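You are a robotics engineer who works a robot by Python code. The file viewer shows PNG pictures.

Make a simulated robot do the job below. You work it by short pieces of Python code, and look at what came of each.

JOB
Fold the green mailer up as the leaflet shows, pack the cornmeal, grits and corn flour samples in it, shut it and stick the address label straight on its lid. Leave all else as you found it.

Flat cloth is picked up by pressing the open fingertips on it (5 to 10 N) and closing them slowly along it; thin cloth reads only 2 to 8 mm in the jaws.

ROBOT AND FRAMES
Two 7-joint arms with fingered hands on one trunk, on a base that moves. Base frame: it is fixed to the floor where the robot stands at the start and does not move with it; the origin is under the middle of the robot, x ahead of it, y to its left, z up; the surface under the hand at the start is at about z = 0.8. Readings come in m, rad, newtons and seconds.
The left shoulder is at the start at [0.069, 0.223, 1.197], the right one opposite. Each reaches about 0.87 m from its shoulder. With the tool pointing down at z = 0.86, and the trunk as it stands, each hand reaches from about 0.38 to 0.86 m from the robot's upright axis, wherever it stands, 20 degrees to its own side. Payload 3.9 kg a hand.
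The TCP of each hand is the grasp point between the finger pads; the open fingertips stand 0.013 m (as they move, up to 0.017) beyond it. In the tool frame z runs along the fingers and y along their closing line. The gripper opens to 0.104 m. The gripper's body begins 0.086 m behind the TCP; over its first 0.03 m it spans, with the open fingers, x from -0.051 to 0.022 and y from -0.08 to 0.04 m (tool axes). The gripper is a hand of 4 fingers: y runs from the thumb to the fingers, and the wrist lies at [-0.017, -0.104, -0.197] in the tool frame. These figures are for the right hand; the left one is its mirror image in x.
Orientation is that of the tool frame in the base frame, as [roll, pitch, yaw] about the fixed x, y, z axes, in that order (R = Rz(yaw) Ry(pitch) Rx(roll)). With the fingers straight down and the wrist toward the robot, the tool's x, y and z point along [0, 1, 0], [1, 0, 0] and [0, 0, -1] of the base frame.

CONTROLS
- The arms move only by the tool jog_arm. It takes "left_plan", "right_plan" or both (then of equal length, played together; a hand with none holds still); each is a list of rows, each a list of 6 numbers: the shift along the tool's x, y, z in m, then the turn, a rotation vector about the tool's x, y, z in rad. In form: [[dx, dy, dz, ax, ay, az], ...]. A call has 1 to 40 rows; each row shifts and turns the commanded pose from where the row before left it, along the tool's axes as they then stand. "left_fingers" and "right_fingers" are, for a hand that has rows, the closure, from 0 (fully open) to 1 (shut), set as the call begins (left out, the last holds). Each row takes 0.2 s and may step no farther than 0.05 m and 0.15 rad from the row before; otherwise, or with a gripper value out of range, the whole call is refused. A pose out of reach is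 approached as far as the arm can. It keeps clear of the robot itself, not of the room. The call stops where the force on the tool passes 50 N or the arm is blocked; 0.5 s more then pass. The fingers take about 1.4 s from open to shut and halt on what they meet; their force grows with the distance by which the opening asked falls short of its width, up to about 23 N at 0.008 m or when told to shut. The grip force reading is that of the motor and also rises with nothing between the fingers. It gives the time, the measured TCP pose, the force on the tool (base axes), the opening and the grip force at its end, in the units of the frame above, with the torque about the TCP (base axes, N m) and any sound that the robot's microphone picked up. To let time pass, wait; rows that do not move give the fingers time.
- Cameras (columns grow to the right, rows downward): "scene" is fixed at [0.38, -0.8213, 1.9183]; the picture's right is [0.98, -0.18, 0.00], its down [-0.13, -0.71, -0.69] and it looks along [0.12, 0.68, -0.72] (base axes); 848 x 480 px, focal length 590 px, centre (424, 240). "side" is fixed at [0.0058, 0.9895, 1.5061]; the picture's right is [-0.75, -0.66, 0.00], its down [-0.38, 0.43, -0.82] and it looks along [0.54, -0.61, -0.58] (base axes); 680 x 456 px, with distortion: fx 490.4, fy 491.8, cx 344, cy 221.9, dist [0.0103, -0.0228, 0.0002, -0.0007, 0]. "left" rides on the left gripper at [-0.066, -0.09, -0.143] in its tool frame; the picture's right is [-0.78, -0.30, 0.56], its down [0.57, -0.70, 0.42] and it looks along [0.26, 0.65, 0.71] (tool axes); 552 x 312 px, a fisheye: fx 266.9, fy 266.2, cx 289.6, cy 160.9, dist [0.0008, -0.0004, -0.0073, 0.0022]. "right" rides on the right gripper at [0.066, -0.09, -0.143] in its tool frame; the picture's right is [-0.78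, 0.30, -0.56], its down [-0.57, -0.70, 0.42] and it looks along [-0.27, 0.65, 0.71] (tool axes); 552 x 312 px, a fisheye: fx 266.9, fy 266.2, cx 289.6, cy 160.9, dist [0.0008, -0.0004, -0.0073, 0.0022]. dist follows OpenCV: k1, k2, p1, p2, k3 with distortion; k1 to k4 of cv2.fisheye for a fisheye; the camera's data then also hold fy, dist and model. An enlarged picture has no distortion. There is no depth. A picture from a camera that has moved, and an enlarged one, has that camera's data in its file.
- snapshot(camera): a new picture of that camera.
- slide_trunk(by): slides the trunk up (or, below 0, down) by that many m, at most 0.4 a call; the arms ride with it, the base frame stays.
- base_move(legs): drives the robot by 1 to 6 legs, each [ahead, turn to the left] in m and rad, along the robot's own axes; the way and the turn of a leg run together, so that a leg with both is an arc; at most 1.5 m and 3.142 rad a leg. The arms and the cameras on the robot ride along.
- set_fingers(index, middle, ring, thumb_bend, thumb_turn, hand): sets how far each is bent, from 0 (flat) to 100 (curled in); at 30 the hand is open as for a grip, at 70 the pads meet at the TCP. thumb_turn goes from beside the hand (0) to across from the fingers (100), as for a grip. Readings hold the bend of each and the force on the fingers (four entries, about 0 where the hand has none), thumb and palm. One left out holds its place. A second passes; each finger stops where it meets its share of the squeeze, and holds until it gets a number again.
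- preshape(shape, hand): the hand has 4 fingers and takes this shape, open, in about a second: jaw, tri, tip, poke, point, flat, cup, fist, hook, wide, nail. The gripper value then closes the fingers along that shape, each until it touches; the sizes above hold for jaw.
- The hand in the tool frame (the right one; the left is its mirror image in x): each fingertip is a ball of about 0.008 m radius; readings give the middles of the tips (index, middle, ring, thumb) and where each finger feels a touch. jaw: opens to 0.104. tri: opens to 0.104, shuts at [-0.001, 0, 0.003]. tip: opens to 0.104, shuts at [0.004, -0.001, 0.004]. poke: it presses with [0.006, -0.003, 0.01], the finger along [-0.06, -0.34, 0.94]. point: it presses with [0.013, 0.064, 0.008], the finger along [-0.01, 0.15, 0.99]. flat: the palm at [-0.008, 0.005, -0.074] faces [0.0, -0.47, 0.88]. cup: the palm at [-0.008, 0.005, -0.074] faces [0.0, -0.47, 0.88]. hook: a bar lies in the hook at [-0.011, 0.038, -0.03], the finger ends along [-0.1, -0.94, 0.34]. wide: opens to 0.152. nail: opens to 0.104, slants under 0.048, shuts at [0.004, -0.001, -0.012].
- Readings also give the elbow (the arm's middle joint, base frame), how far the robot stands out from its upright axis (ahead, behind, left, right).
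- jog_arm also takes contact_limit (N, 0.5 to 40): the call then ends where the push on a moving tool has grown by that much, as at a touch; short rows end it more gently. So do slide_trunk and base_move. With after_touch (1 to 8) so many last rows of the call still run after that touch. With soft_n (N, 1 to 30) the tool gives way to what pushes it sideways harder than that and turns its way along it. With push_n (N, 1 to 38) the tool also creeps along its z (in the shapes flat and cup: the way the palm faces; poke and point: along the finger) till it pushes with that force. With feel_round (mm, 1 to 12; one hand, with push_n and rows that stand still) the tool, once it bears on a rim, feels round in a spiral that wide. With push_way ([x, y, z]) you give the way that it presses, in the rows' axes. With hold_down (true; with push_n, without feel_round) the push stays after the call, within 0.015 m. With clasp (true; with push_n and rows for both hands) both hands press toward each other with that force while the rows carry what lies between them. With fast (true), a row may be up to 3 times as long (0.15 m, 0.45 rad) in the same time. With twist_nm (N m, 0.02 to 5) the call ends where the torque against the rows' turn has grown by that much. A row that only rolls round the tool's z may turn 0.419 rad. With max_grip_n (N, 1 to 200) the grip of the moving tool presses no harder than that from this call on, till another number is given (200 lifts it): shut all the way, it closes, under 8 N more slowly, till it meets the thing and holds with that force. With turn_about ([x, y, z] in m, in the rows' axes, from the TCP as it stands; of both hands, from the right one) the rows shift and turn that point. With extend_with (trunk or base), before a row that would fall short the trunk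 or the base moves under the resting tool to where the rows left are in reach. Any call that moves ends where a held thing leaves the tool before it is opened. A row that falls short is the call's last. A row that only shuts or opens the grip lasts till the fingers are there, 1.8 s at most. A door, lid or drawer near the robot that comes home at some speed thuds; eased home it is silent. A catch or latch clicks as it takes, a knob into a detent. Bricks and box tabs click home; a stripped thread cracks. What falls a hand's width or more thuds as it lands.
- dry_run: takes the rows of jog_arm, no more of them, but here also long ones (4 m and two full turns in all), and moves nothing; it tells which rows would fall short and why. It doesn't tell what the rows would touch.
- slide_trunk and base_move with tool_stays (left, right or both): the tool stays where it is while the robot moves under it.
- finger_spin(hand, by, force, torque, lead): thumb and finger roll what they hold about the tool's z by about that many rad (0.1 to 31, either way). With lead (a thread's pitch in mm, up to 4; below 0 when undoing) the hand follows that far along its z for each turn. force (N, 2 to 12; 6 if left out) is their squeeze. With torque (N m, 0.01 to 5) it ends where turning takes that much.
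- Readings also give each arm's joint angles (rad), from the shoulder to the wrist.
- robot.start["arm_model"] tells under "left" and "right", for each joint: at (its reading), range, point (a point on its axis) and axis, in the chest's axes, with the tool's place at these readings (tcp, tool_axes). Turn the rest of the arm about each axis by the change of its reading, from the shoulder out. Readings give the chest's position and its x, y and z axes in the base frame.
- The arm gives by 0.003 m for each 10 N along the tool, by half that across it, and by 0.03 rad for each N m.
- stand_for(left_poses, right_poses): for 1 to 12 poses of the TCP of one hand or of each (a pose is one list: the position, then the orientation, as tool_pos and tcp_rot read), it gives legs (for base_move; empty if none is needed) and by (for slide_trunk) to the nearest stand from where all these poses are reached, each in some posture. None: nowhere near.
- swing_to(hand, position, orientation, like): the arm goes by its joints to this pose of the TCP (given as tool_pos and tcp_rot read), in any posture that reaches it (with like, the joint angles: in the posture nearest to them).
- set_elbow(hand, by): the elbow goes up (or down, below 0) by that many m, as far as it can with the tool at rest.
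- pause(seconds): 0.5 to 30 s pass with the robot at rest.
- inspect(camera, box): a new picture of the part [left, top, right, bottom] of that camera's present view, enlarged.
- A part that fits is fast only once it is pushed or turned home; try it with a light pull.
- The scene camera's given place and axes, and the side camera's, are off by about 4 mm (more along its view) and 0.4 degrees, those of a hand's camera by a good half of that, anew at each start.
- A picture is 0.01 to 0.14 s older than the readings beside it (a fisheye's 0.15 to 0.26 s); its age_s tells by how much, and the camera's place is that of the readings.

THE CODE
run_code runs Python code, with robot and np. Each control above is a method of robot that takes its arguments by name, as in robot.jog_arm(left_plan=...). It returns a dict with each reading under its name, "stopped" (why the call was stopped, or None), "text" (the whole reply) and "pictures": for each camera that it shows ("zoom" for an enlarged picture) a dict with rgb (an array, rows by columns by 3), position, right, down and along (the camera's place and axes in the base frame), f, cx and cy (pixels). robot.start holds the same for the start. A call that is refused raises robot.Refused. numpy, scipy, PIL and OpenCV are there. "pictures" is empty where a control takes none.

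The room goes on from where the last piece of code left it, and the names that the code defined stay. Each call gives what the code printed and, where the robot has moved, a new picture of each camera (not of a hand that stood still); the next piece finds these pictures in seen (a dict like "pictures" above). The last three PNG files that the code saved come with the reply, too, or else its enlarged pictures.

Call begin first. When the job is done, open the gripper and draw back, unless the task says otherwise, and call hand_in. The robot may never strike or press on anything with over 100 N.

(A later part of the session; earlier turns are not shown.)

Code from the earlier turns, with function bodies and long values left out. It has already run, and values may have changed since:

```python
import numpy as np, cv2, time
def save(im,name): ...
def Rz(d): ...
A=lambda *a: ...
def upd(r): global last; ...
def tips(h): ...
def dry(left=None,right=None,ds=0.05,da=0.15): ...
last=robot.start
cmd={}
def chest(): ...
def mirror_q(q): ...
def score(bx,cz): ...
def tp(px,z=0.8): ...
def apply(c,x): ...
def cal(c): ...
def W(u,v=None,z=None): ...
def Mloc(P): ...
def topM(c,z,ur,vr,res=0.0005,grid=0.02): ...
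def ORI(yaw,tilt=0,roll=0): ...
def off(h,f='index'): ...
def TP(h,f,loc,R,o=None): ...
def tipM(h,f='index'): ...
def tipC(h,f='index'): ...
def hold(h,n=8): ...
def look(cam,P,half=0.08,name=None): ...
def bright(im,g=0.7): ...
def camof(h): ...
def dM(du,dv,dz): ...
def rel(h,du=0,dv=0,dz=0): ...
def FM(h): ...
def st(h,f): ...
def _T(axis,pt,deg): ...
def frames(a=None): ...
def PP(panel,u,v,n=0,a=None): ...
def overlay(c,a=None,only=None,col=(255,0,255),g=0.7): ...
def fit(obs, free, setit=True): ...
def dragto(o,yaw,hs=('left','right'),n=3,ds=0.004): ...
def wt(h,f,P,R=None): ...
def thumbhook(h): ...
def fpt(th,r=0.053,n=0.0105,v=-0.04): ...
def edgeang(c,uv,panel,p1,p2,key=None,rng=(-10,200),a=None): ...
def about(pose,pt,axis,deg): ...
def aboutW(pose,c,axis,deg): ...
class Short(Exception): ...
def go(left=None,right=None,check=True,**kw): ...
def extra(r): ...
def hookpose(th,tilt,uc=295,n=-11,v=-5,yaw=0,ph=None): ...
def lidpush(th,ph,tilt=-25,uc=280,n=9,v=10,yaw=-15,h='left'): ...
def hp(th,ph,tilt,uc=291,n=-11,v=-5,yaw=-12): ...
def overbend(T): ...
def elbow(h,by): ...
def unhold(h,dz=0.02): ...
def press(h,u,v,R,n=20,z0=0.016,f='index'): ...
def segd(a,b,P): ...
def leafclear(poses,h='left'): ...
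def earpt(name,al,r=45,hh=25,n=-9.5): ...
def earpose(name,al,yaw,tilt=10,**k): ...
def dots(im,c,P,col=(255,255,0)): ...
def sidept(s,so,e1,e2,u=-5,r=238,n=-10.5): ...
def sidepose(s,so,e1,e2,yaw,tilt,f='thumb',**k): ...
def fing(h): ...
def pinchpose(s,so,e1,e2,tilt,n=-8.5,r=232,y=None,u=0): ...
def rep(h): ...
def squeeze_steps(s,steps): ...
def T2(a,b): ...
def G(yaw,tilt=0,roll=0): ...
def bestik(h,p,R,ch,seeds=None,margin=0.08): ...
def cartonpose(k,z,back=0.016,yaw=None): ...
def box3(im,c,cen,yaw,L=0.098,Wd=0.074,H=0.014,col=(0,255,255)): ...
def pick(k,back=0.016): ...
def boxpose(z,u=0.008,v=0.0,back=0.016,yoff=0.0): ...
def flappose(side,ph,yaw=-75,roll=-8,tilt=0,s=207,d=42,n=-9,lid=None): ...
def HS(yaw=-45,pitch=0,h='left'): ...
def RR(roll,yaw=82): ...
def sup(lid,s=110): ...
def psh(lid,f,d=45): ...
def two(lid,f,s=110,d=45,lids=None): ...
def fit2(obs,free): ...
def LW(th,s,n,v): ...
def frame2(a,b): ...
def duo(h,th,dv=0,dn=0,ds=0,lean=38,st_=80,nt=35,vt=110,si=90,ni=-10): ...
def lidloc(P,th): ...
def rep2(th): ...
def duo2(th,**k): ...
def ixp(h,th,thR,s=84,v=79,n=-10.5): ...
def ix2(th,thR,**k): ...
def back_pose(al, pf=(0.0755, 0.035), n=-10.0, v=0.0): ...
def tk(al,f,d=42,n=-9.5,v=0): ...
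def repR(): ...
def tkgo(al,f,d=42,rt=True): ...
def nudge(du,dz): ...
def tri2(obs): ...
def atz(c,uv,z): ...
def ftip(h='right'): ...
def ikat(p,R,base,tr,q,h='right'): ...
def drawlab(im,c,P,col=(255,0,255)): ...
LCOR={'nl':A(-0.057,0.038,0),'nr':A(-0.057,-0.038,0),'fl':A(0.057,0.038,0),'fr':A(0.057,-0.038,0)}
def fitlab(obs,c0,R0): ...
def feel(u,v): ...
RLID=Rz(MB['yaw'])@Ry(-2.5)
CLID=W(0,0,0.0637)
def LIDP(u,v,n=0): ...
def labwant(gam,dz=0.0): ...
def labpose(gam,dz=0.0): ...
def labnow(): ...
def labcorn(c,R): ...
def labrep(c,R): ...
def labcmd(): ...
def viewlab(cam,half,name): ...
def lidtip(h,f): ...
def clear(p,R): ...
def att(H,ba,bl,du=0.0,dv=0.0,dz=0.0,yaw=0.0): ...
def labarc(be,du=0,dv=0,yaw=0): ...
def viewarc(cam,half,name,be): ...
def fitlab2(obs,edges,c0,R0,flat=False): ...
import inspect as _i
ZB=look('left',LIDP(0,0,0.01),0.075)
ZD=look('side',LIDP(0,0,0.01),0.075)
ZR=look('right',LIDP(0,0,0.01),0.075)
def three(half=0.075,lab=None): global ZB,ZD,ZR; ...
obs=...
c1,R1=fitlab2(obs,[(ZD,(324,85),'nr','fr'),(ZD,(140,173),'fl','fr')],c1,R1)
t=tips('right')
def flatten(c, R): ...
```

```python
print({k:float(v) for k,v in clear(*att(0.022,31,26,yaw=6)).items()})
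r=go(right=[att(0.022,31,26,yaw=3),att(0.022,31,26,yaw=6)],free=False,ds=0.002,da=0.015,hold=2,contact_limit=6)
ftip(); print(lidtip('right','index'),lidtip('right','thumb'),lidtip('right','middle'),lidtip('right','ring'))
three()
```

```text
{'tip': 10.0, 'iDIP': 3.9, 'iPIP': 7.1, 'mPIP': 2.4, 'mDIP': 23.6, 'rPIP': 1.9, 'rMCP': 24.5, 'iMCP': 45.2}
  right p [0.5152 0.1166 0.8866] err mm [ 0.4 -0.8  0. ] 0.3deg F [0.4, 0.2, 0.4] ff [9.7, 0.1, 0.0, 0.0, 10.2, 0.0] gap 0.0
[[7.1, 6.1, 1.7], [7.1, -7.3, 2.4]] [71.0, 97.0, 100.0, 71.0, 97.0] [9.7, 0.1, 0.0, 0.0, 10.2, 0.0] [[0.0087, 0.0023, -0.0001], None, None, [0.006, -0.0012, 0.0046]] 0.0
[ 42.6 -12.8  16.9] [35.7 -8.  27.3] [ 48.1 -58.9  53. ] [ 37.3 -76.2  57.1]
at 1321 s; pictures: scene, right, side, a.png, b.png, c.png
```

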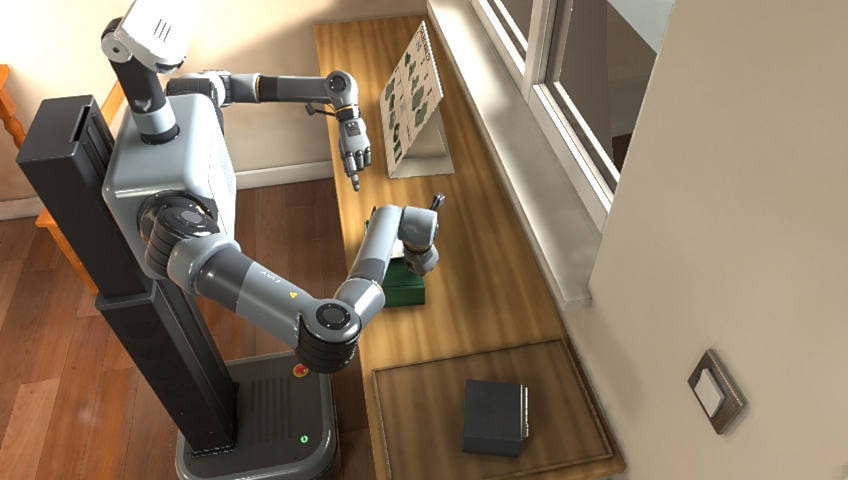

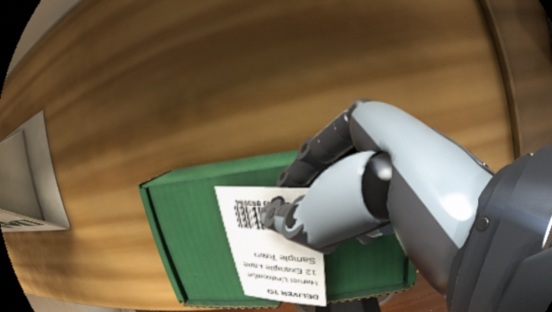

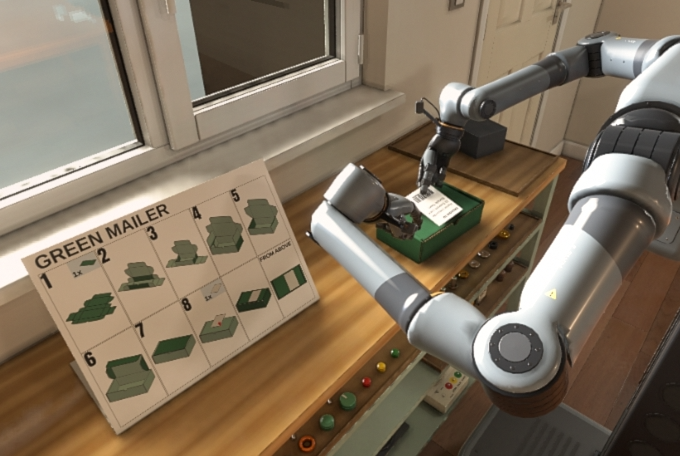

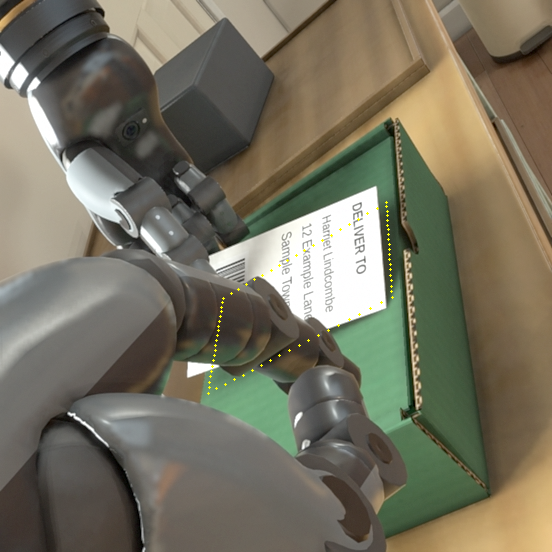

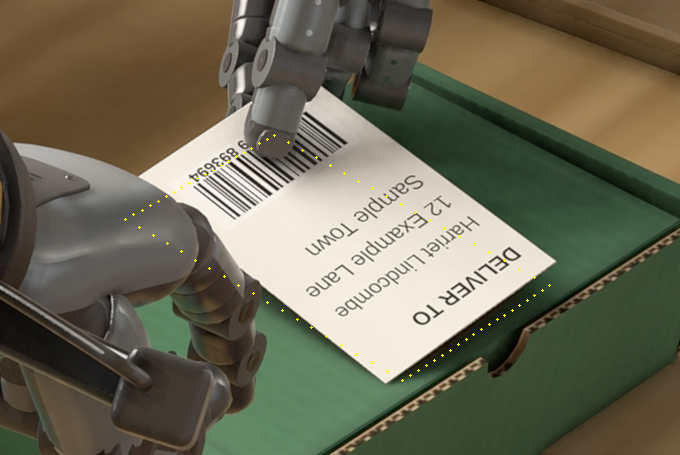

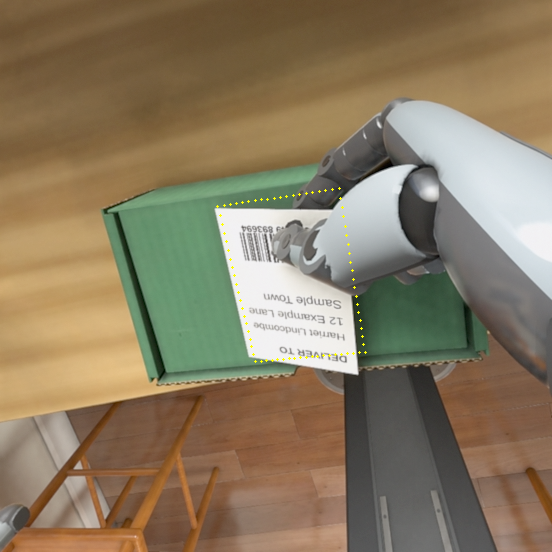

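```python
obs=[(ZB,(386,307),'nl'),(ZB,(377,186),'nr'),(ZB,(187,377),'fl'),(ZD,(385,383),'nl'),(ZD,(556,261),'nr'),(ZR,(216,207),'fl'),(ZR,(249,357),'nl'),(ZR,(358,375),'nr')]
c1,R1=fitlab2(obs,[(ZD,(324,87),'nr','fr'),(ZD,(140,175),'fl','fr')],c1,R1); labrep(c1,R1); flatten(c1,R1)
```

```text
res [-0.1 -0.   0.   0.5 -0.   0.3  0.1 -0.5  0.9  0.1  0.2 -0.1 -0.   0.1 -0.2 -0.3 -0.1  0.  -0.1  0.4  0.3  0.1  0.3 -0.   0.2  0.2]
corners (lid mm) {'nl': [-53.4, 42.1, -0.8], 'nr': [-60.5, -32.1, 14.4], 'fl': [59.6, 34.0, 12.4], 'fr': [52.5, -40.1, 27.6]} euler [-11.6  -6.6  -4.1]
pinch in label [41.  -9.2  2.2] lid [ 39.4 -10.9  20. ] yaw flat -3.5480485015057273 dist 0.10678468592900867 0.10693623538555033
at 1321 s; pictures: none, as the robot has not moved
```

```python
r=go(right=[att(0.022,31,26,yaw=8,dv=0.001,du=-0.0005),att(0.022,31,26,yaw=10,dv=0.002,du=-0.001)],free=False,ds=0.002,da=0.015,hold=2,contact_limit=6)
ftip(); print(lidtip('right','index'),lidtip('right','thumb'),lidtip('right','middle'),lidtip('right','ring'))
three()
```

```text
right p [0.5151 0.1177 0.8876] err mm [ 0.7 -1.4  1. ] 0.3deg F [-0.5, 0.0, 0.5] ff [9.7, 0.0, 0.0, 0.0, 10.1, 0.0] gap 0.0
[[7.1, 6.1, 1.7], [7.1, -7.3, 2.4]] [71.0, 97.0, 100.0, 71.0, 97.0] [9.7, 0.0, 0.0, 0.0, 10.1, 0.0] [[0.0086, 0.0026, -0.0002], None, None, [0.0064, -0.0005, 0.005]] 0.0
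[ 42.2 -11.2  17.9] [34.9 -6.9 28.4] [ 50.9 -56.8  54. ] [ 41.3 -74.8  58.1]
at 1323 s; pictures: scene, right, side, a.png, b.png, c.png
```

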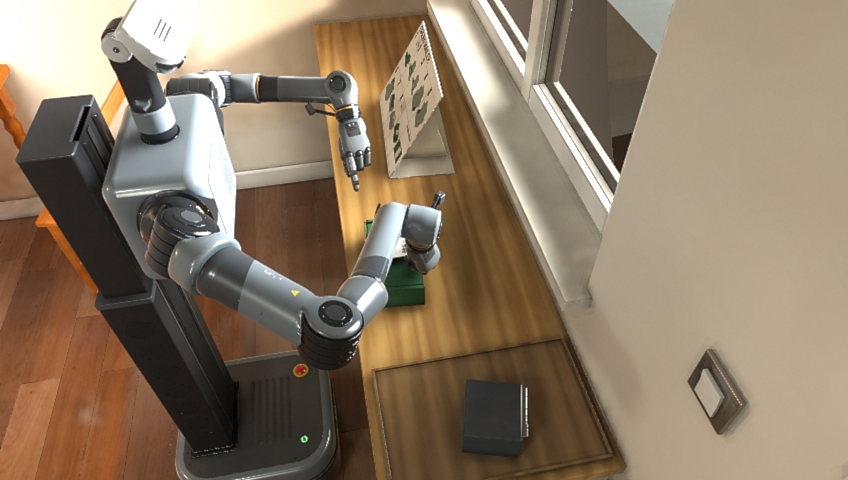

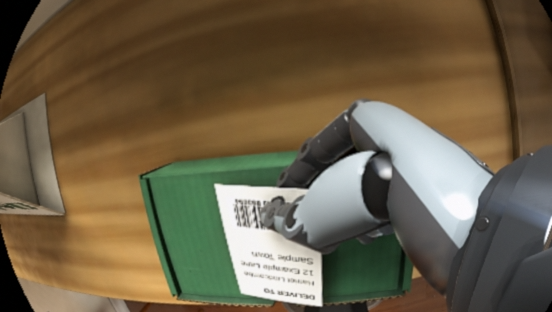

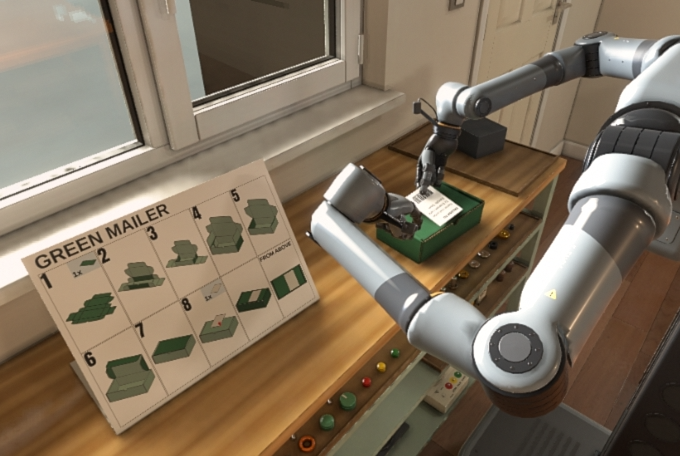

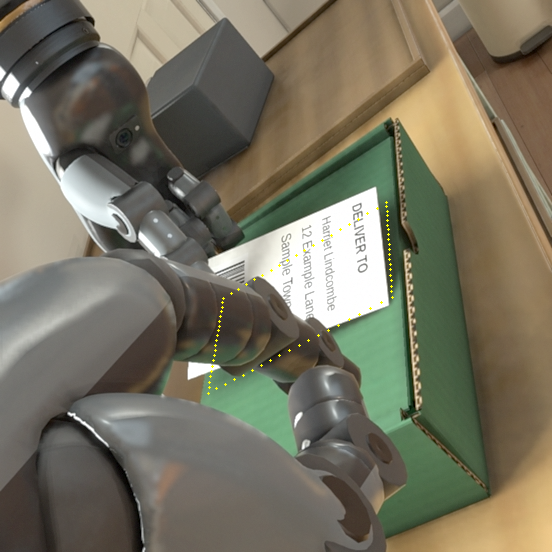

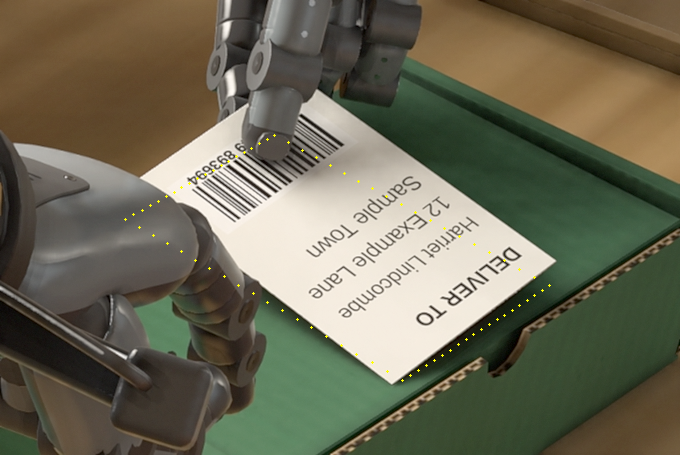

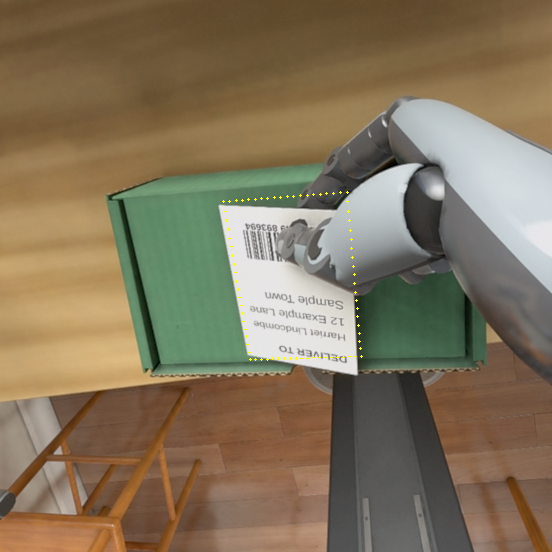

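```python
obs=[(ZB,(389,306),'nl'),(ZB,(375,187),'nr'),(ZB,(187,380),'fl'),(ZD,(393,384),'nl'),(ZD,(556,260),'nr'),(ZR,(218,204),'fl'),(ZR,(248,356),'nl'),(ZR,(357,376),'nr')]
c1,R1=fitlab2(obs,[(ZD,(321,89),'nr','fr'),(ZD,(140,175),'fl','fr')],c1,R1); labrep(c1,R1); flatten(c1,R1)
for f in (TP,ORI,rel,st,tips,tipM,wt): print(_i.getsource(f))
print(np.array(last['left_fingertips']), last['left_bend'])
print([k for k in last.keys()])
```

```text
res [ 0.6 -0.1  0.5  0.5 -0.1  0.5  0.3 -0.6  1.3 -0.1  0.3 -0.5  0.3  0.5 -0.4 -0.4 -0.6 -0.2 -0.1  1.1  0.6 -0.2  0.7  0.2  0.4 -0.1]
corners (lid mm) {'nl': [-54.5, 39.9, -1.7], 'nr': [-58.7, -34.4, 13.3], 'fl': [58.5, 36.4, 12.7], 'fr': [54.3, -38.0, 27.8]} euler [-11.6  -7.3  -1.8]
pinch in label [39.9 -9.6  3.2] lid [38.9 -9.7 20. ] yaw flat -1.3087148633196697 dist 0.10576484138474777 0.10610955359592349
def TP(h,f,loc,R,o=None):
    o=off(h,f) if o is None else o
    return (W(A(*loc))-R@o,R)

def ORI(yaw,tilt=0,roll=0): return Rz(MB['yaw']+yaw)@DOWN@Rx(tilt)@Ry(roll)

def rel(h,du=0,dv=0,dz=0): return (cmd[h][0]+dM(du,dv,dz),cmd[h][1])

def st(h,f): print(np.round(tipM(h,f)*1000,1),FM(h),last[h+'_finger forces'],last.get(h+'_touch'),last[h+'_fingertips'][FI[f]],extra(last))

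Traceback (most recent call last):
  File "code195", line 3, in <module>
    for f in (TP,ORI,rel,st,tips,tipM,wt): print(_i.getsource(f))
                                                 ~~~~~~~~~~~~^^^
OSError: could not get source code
at 1323 s; pictures: none, as the robot has not moved
```

```python
def segd(a,b,c,d):
    s=np.linspace(0,1,25)[:,None]; P=a+(b-a)*s; Q=c+(d-c)*s
    return np.linalg.norm(P[:,None]-Q[None],axis=2).min()
def caps(h,p,R):
    m=A(1,1,1) if h=='right' else A(-1,1,1)
    T=lambda *x: p+R@(A(*x)*m)
    if h=='right':
        c={'thumb':(T(0.007,-0.007,0.002),T(0.008,-0.035,-0.04),0.012),'thenar':(T(0.008,-0.035,-0.04),T(0.0,-0.04,-0.10),0.022)}
    else:
        c={'index':(T(0.013,0.064,0.0),T(0.012,0.04,-0.085),0.011),'mid':(T(-0.012,0.03,-0.085),T(-0.012,0.026,-0.028),0.012),'ring':(T(-0.038,0.03,-0.085),T(-0.034,0.024,-0.032),0.012),'thumb':(T(0,-0.04,-0.1),T(0,-0.02,-0.02),0.02)}
    c['palm']=(T(-0.013,0.02,-0.09),T(-0.015,-0.06,-0.15),0.04); c['wrist']=(T(-0.015,-0.06,-0.15),T(-0.017,-0.104,-0.197),0.045); c['cam']=(T(0.066,-0.09,-0.143),T(0.03,-0.09,-0.16),0.02)
    if h=='right': c['fore']=(T(-0.017,-0.104,-0.197),np.array(last['right_elbow']),0.045)
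    return c
def handgap(L,Rr):
    a=caps('left',*L); b=caps('right',*Rr)
    d=sorted((round((segd(a[i][0],a[i][1],b[j][0],b[j][1])-a[i][2]-b[j][2])*1000),i,j) for i in a for j in b); return d[:3]
oL=np.array(last['left_fingertips'])[0]; print(oL, off('left','index'))
def LP(u,v,n,R): return (LIDP(u,v,n)-R@oL,R)
for k,v in caps('right',*cmd['right']).items(): print(k,np.round((v[0]-CLID)@RLID*1000),np.round((v[1]-CLID)@RLID*1000))
for o in [(-70,-8,0),(-80,0,12),(-80,0,-12),(-75,10,0),(-70,15,0),(-60,15,0),(-70,20,0)]:
    R=ORI(*o); L=LP(-0.049,0.0,0.008,R)
    print(o,handgap(L,cmd['right']),'lowest',min(((L[0]+R@A(*t)-CLID)@RLID)[2]*1000 for t in [(0.012,0.026,-0.028),(0.034,0.024,-0.032),(0,-0.02,-0.02)]).round(), dry(left=[LP(-0.049,0.04,0.05,R),L])[:120])
```

```text
[-0.0133  0.0619  0.0008] [-0.0133  0.0619  0.0008]
thumb [34. -6. 27.] [ 42. -25.  73.]
thenar [ 42. -25.  73.] [ 64. -69. 109.]
palm [ 81. -88.  52.] [  69. -107.  150.]
wrist [  69. -107.  150.] [  68. -127.  211.]
cam [106. -38. 186.] [ 89. -74. 189.]
fore [  68. -127.  211.] [ -97. -426.  297.]
(-70, -8, 0) [(57, 'palm', 'thenar'), (57, 'ring', 'thumb'), (61, 'index', 'thumb')] lowest 18.0 every row is in reach
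left fingertips at the last pose, as now bent (base frame): [[0.434, 0.141, 0.869], [0.438, 0.221,
(-80, 0, 12) [(49, 'ring', 'thumb'), (52, 'palm', 'thenar'), (54, 'ring', 'thenar')] lowest 31.0 every row is in reach
left fingertips at the last pose, as now bent (base frame): [[0.434, 0.141, 0.869], [0.44, 0.211, 
(-80, 0, -12) [(29, 'palm', 'thenar'), (37, 'palm', 'thumb'), (38, 'ring', 'thumb')] lowest 25.0 every row is in reach
left fingertips at the last pose, as now bent (base frame): [[0.434, 0.141, 0.869], [0.464, 0.213,
(-75, 10, 0) [(31, 'palm', 'thenar'), (38, 'ring', 'thenar'), (41, 'palm', 'thumb')] lowest 42.0 every row is in reach
left fingertips at the last pose, as now bent (base frame): [[0.434, 0.141, 0.869], [0.448, 0.202,
(-70, 15, 0) [(28, 'palm', 'thenar'), (36, 'ring', 'thenar'), (38, 'palm', 'thumb')] lowest 44.0 every row is in reach
left fingertips at the last pose, as now bent (base frame): [[0.434, 0.141, 0.869], [0.444, 0.197,
(-60, 15, 0) [(33, 'palm', 'thenar'), (43, 'palm', 'thumb'), (44, 'ring', 'thenar')] lowest 45.0 every row is in reach
left fingertips at the last pose, as now bent (base frame): [[0.434, 0.141, 0.869], [0.435, 0.198,
(-70, 20, 0) [(22, 'palm', 'thenar'), (29, 'ring', 'thenar'), (32, 'palm', 'thumb')] lowest 47.0 every row is in reach
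left fingertips at the last pose, as now bent (base frame): [[0.434, 0.141, 0.869], [0.446, 0.191,
at 1323 s; pictures: scene, side
```

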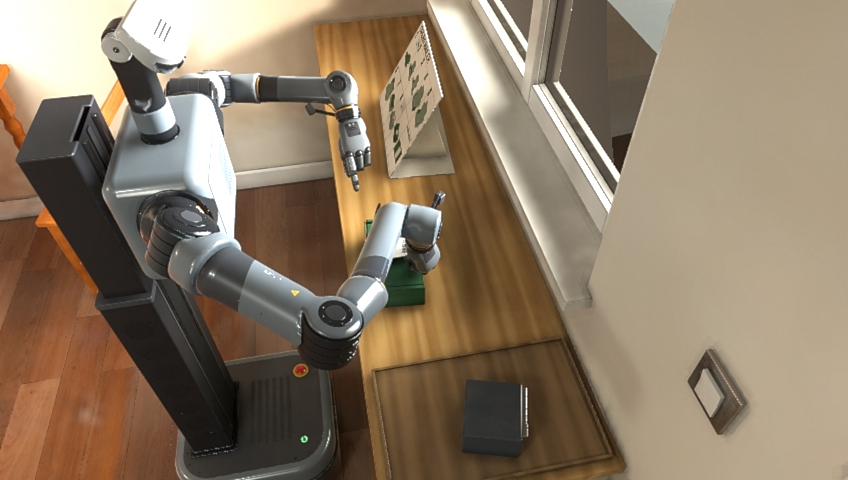

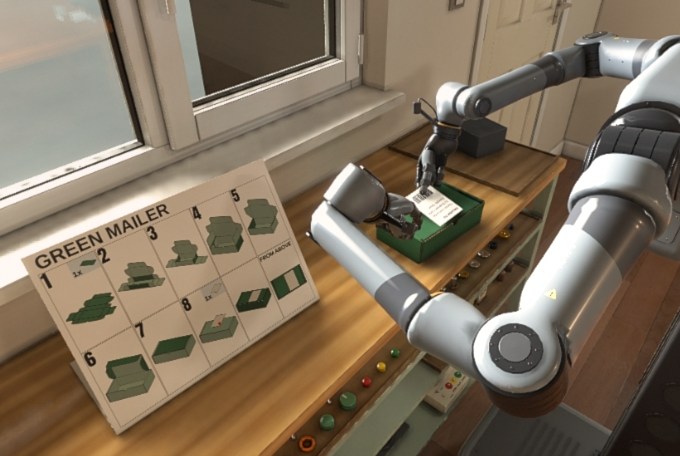

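```python
r=upd(robot.set_fingers(hand='right',index=72.5,thumb_bend=71.2)); ftip()
r=upd(robot.set_fingers(hand='right',index=72,thumb_bend=70.5)); ftip()
print(lidtip('right','index'),lidtip('right','thumb'))
three(lab=(c1,R1))
```

```text
[[7.3, 8.5, 1.8], [7.6, -8.3, 2.6]] [71.0, 97.0, 100.0, 71.0, 97.0] [2.7, 0.0, 0.0, 0.0, 2.7, 0.0] [[0.0085, 0.0018, 0.0003], None, None, [0.0055, -0.0011, 0.0051]] 0.0002
[[6.8, 1.0, 0.1], [3.0, -14.8, 2.7]] [73.0, 97.0, 100.0, 65.0, 100.0] [2.9, 0.0, 0.0, 0.1, 3.4, 0.0] [[0.0077, -0.0046, -0.0016], None, None, [0.0026, -0.0092, 0.0051]] 0.001
[ 40.4 -11.3  22.8] [28.3 -7.7 33.4]
at 1325 s; pictures: scene, side, a.png, b.png, c.png
```

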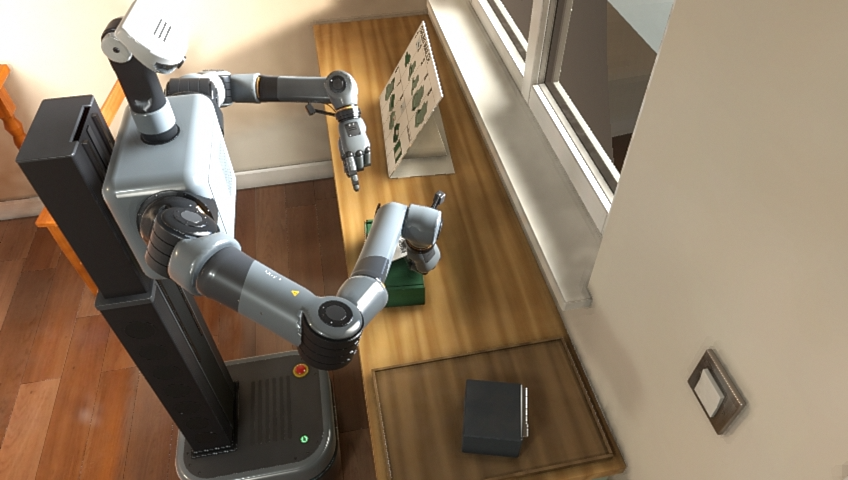

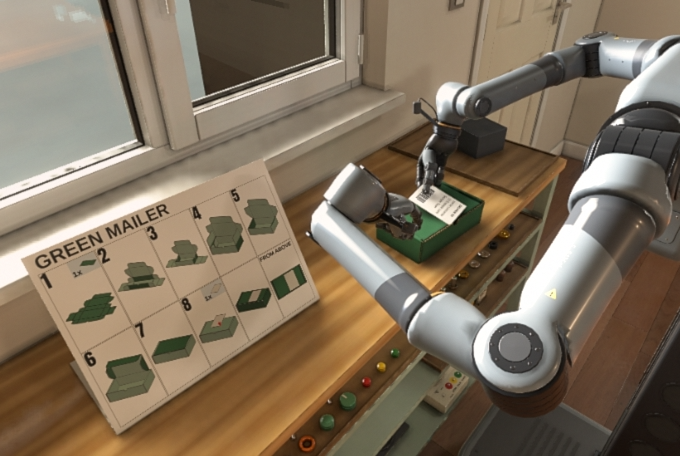

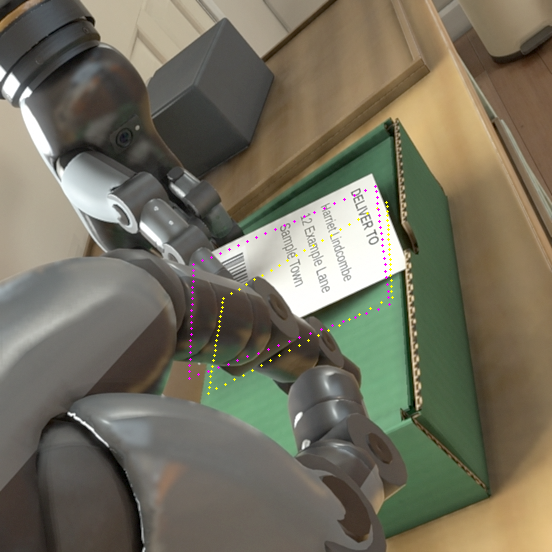

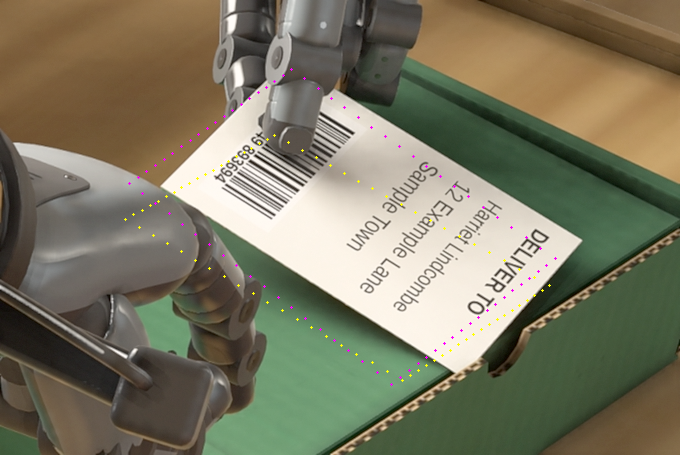

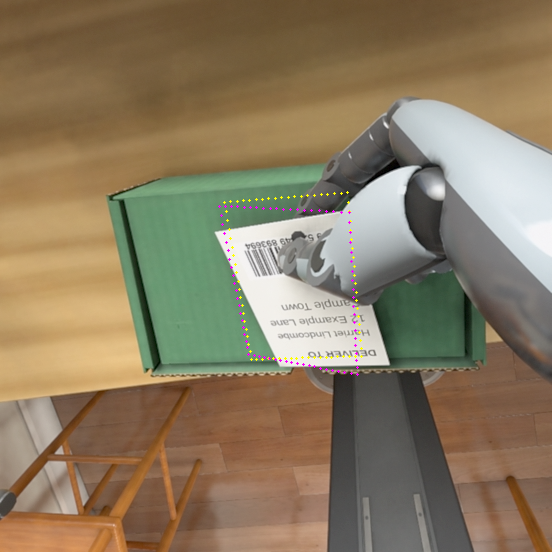

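```python
obs=[(ZB,(372,174),'nr'),(ZD,(583,240),'nr'),(ZD,(161,187),'fl'),(ZR,(215,231),'fl'),(ZR,(389,365),'nr')]
c2,R2=fitlab2(obs,[(ZD,(335,90),'nr','fr'),(ZD,(265,83),'fl','fr'),(ZD,(452,372),'nl','fl'),(ZD,(482,357),'nl','nr'),(ZB,(302,317),'nl','fl'),(ZB,(404,250),'nl','nr'),(ZB,(404,268),'nl','fl')],c1,R1); labrep(c2,R2); flatten(c2,R2)
t=tips('right'); print('index in label',R2.T@(t[0]-c2),'thumb',R2.T@(t[3]-c2))
save(drawlab(bright(ZD['rgb']),ZD,labcorn(c2,R2)),'b.png')
z=look('side',LIDP(-0.06,0.02,0),0.025,'a.png')
```

```text
res [ 0.3 -0.4  0.9  0.1  0.3 -0.3 -0.5 -0.1 -0.3  0.2 -0.9 -0.5  0.1  0.5 -0.   0.  -0.1 -0.1  0.8 -0.4  0.5  0.6]
corners (lid mm) {'nl': [-65.7, 19.2, -3.2], 'nr': [-55.3, -55.1, 9.4], 'fl': [44.5, 38.3, 18.8], 'fr': [54.9, -36.0, 31.4]} euler [ -9.7 -11.1   9.8]
pinch in label [41.  -8.8  4.8] lid [ 35.4 -10.1  23.5] yaw flat 10.038127264134978 dist 0.10524744215529405 0.10600814062706786
index in label [ 0.0455 -0.0105 -0.0018] thumb [ 0.0365 -0.0071  0.0115]
at 1325 s; pictures: b.png, a.png
```

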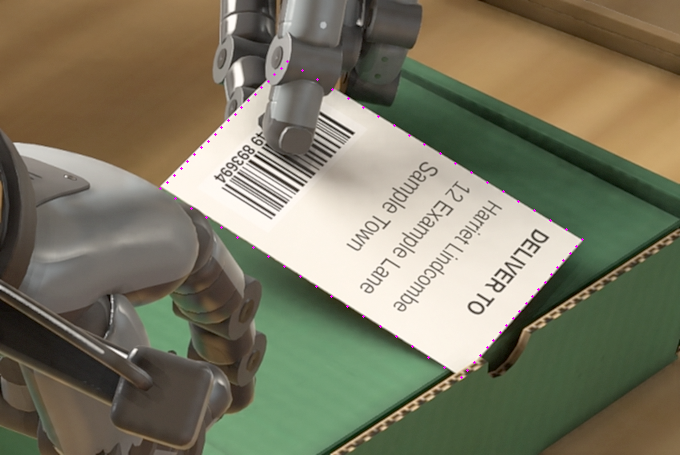

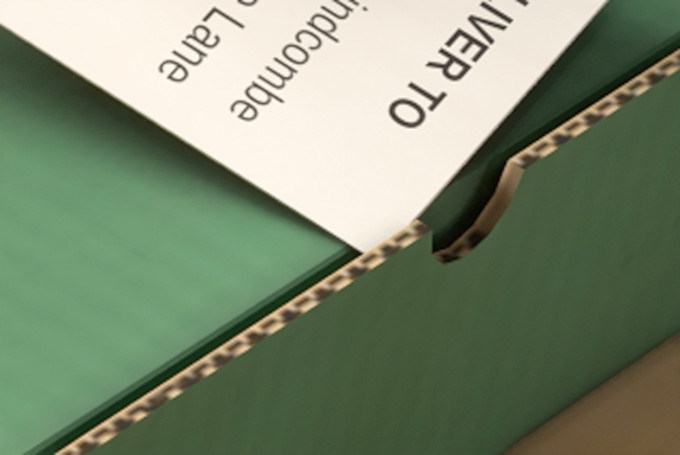

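```python
def rmove(du=0,dv=0,dn=0,yaw=0,n=3):
    p,R=cmd['right']; f=np.array(last['right_fingertips']); pp=(f[0]+f[3])/2; P=p+R@pp; out=[]
    for s in np.linspace(0,1,n+1)[1:]:
        Rn=RLID@Rz(yaw*s)@RLID.T@R; out.append((P+RLID@A(du,dv,dn)*s-Rn@pp,Rn))
    return out
r=go(right=rmove(du=0.004,yaw=-3,n=2),free=False,ds=0.002,da=0.03,hold=0,contact_limit=6)
r=go(right=rmove(yaw=-9,n=3),free=False,ds=0.002,da=0.03,hold=2,contact_limit=6)
ftip(); print(lidtip('right','index'),lidtip('right','thumb'))
three()
```

```text
right p [0.5198 0.1172 0.8867] err mm [ 1.7 -1.6 -0. ] 0.3deg F [0.4, 0.3, 1.1] ff [3.1, 0.0, 0.0, 0.0, 3.4, 0.0] gap 0.0013
  right p [0.5183 0.118  0.8872] err mm [ 1.2 -0.8  0.5] 0.5deg F [-0.1, 0.2, 0.0] ff [3.0, 0.1, 0.1, 0.0, 3.2, 0.1] gap 0.0011
[[6.8, 1.0, 0.1], [2.7, -16.2, 2.4]] [73.0, 97.0, 100.0, 65.0, 100.0] [3.0, 0.1, 0.1, 0.0, 3.2, 0.1] [[0.007, -0.0054, -0.0012], None, None, [0.0028, -0.0087, 0.0049]] 0.0011
[ 44.1 -11.5  22.3] [32.2 -5.4 34.1]
at 1328 s; pictures: scene, right, side, a.png, b.png, c.png
```

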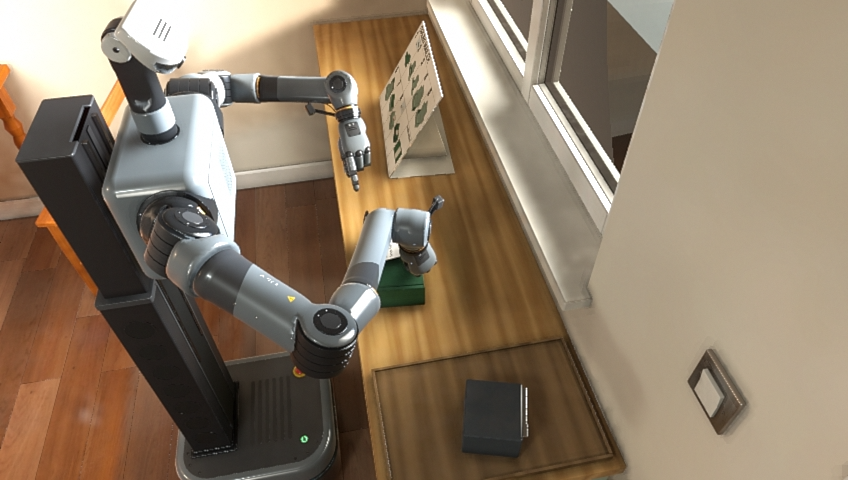

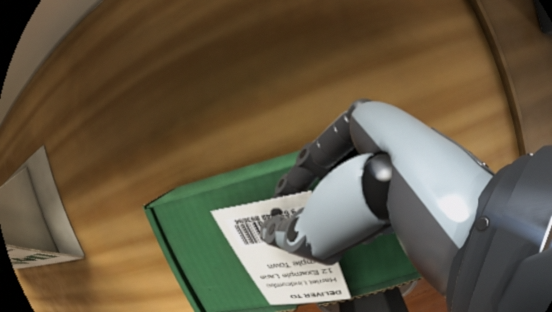

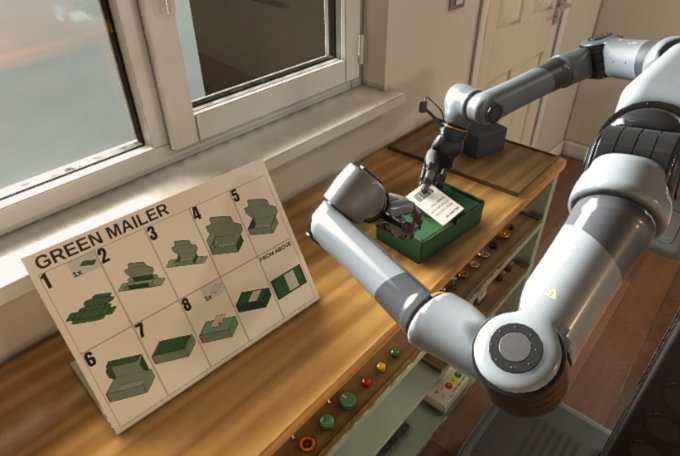

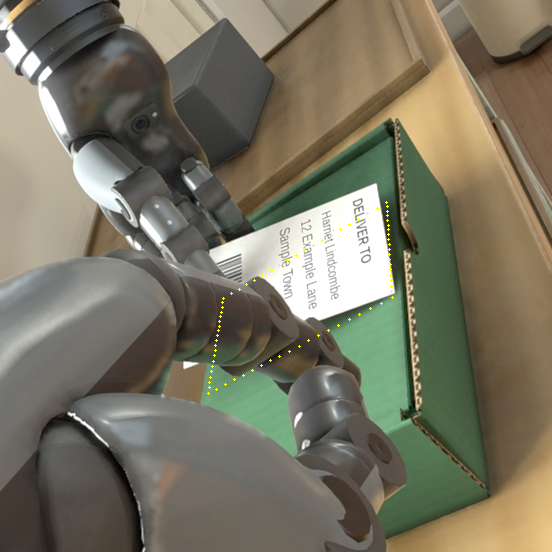

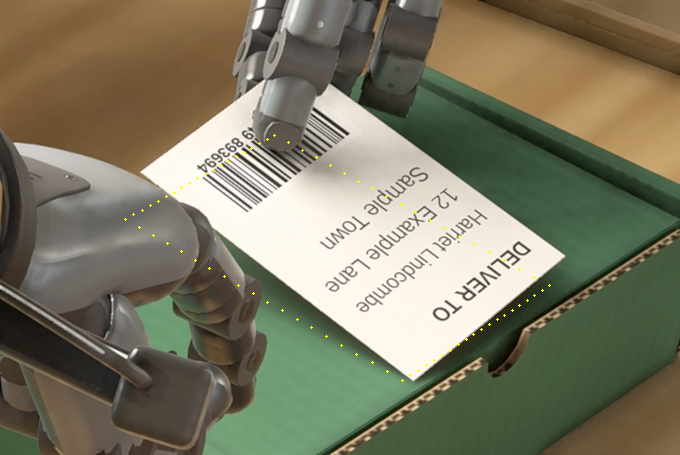

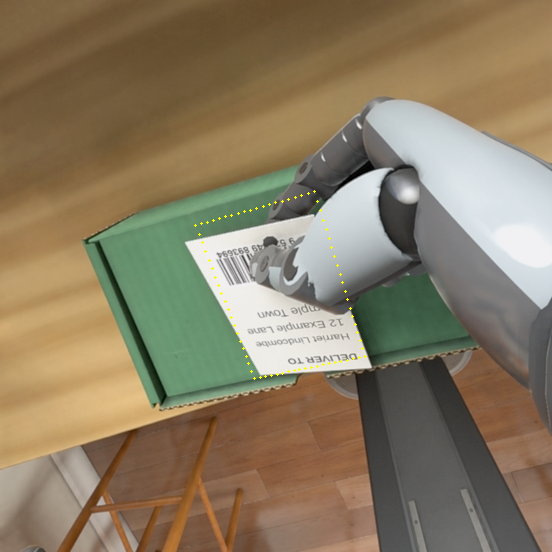

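```python
obs=[(ZB,(394,294),'nl'),(ZB,(377,183),'nr'),(ZB,(182,368),'fl'),(ZD,(414,381),'nl'),(ZD,(565,256),'nr'),(ZD,(140,172),'fl'),(ZR,(185,241),'fl'),(ZR,(260,375),'nl'),(ZR,(371,369),'nr')]
c1,R1=fitlab2(obs,[(ZD,(332,84),'nr','fr'),(ZD,(262,83),'fl','fr')],c1,R1); labrep(c1,R1); flatten(c1,R1)
t=tips('right'); print('index in label',R1.T@(t[0]-c1),'thumb',R1.T@(t[3]-c1))
print({k:float(v) for k,v in clear(*cmd['right']).items()})
```

```text
res [ 0.  -0.1  0.2  0.   0.1 -0.2 -0.4 -0.8  0.9 -0.5  0.5 -0.9 -0.3  0.2 -0.4  0.3  0.3 -0.1  0.1 -0.5 -0.3 -0.1 -0.3 -0.1  0.4 -0.5 -0.4  0.3  0.6]
corners (lid mm) {'nl': [-57.5, 34.2, -1.9], 'nr': [-58.1, -40.7, 10.7], 'fl': [54.3, 37.1, 20.2], 'fr': [53.7, -37.9, 32.8]} euler [ -9.7 -11.2   1.4]
pinch in label [41.5 -8.4  3.5] lid [38.8 -9.  24.9] yaw flat 1.731301999091264 dist 0.10554583000442987 0.10600294075444486
index in label [ 0.0461 -0.0103 -0.0039] thumb [ 0.0369 -0.0064  0.0108]
{'tip': 10.0, 'iDIP': 3.9, 'iPIP': 6.2, 'mPIP': 2.4, 'mDIP': 23.6, 'rPIP': 1.9, 'rMCP': 24.5, 'iMCP': 41.4}
at 1328 s; pictures: none, as the robot has not moved
```

```python
r=go(right=rmove(du=0.0008,yaw=-1.5,dn=-0.0005,n=2),free=False,ds=0.002,da=0.03,hold=1,contact_limit=6)
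RP=ORI(-75,0,0)
r=go(left=[LP(-0.06,0.08,0.07,RP),LP(-0.048,0.0,0.05,RP)],ds=0.02)
r=go(left=[LP(-0.048,-0.003,0.024,RP)],ds=0.006,contact_limit=4,hold=2)
print(lidtip('left','index'),lidtip('left','middle'),lidtip('left','thumb')); ftip()
three()
```

```text
right p [0.5195 0.1176 0.8875] err mm [ 1.8 -1.1  1.3] 0.4deg F [-0.1, -0.5, 0.4] ff [3.0, 0.0, 0.0, 0.0, 3.4, 0.1] gap 0.0011
  left p [0.4354 0.2057 0.9115] err mm [-0.6  1.1 -0.9] 0.4deg F [-1.0, -0.9, 0.8] ff [0.1, 0.1, 0.0, 0.0, 0.1, 0.1] gap 0.0961
  left p [0.4373 0.2023 0.8854] err mm [ 0.5  0.8 -1. ] 0.4deg F [-0.8, -0.4, -0.3] ff [0.1, 0.0, 0.0, 0.1, 0.1, 0.0] gap 0.0961
[-47.9  -2.2  22.7] [-40.3  70.   79.1] [-60.2  27.5  50. ]
[[6.8, 1.0, 0.1], [2.7, -16.2, 2.4]] [73.0, 97.0, 100.0, 65.0, 100.0] [3.1, 0.0, 0.0, 0.0, 3.1, 0.0] [[0.0071, -0.005, -0.0013], None, None, [0.0021, -0.0089, 0.0036]] 0.0011
at 1333 s; pictures: scene, left, side, a.png, b.png, c.png
```

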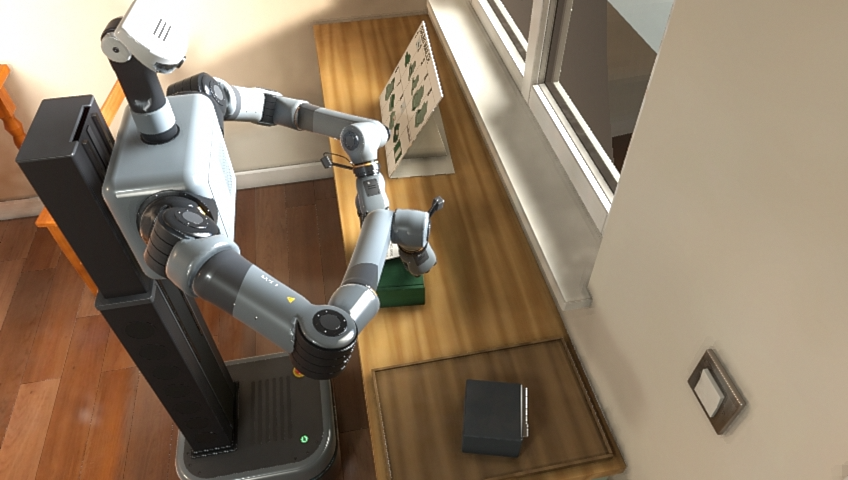

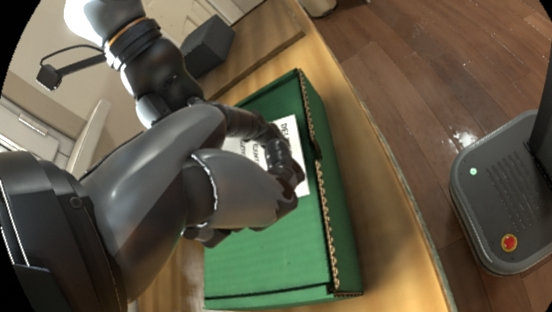

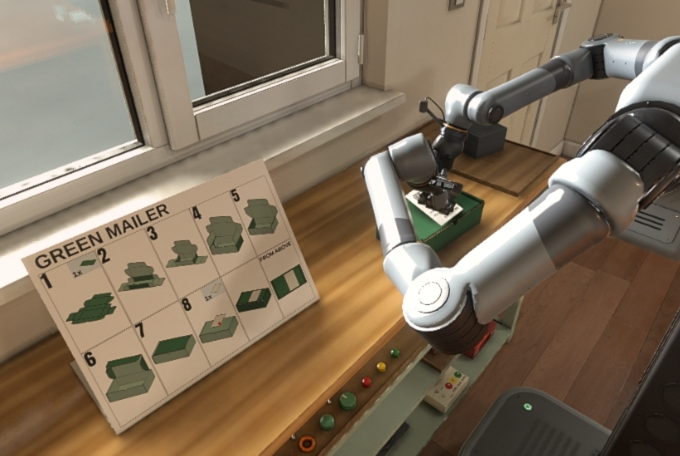

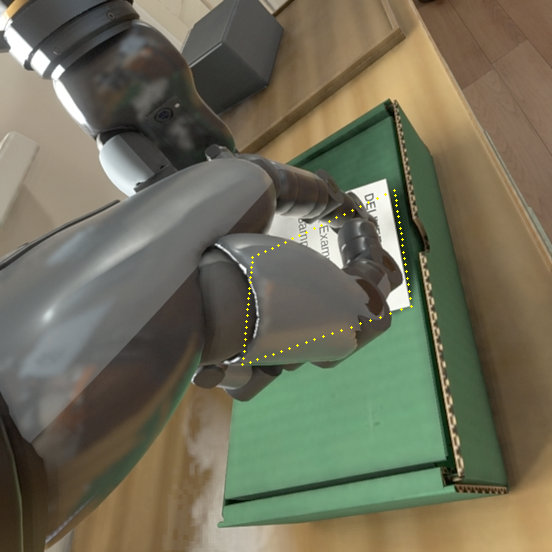

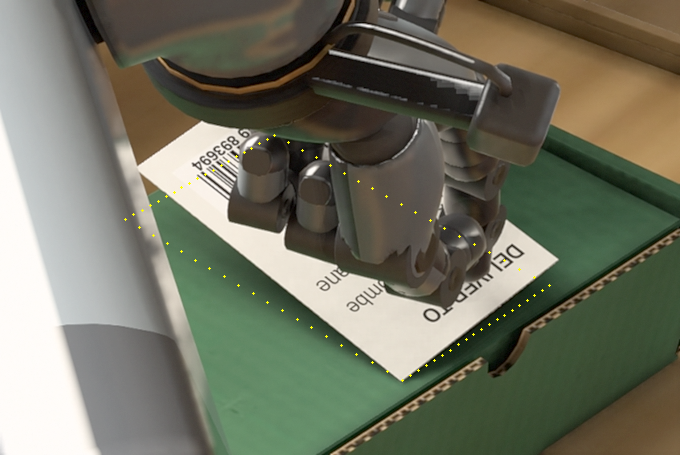

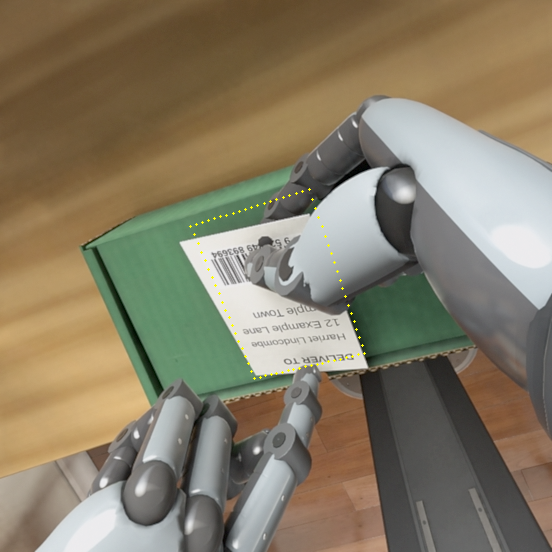

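```python
for n in [0.019,0.017,0.0155,0.014,0.0128,0.0116,0.0106,0.0096,0.0088,0.008,0.0072]:
    r=go(left=[LP(-0.048,-0.003,n,RP)],ds=0.003,quiet=True,free=False,hold=0,check=False)
    print(n,lidtip('left','index'),last['left_finger forces'][0],last['right_finger forces'],np.round(np.array(last['right_fingertips'])[[0,3]]*1000,1).tolist())
    if last['left_finger forces'][0]>1.5: break
three()
```

```text
0.019 [-49.8  -2.4  17. ] 0.0 [3.0, 0.1, 0.0, 0.0, 3.1, 0.1] [[6.8, 1.0, 0.1], [2.7, -16.2, 2.4]]
0.017 [-48.5  -3.3  16.1] 0.1 [3.0, 0.0, 0.0, 0.0, 3.2, 0.0] [[6.8, 1.0, 0.1], [2.7, -16.2, 2.4]]
0.0155 [-48.3  -2.9  15.2] 0.0 [3.0, 0.0, 0.0, 0.0, 3.4, 0.0] [[6.8, 1.0, 0.1], [2.7, -16.2, 2.4]]
0.014 [-48.4  -3.2  13.8] 0.1 [3.1, 0.0, 0.0, 0.0, 3.3, 0.1] [[6.8, 1.0, 0.1], [2.7, -16.2, 2.4]]
0.0128 [-48.5  -3.3  11. ] 0.1 [3.0, 0.1, 0.1, 0.0, 3.4, 0.1] [[6.8, 1.0, 0.1], [2.7, -16.2, 2.4]]
0.0116 [-48.   -3.6  10.8] 0.4 [3.1, 0.0, 0.1, 0.0, 3.4, 0.1] [[6.8, 1.0, 0.1], [2.7, -16.2, 2.4]]
0.0106 [-47.6  -5.   10. ] 0.6 [3.3, 0.1, 0.0, 0.1, 3.4, 0.0] [[6.8, 1.0, 0.1], [2.7, -16.2, 2.4]]
0.0096 [-47.5  -5.   10.1] 2.6 [3.4, 0.0, 0.1, 0.0, 3.3, 0.0] [[6.8, 1.0, 0.1], [2.7, -16.2, 2.4]]
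at 1337 s; pictures: scene, left, side, a.png, b.png, c.png
```

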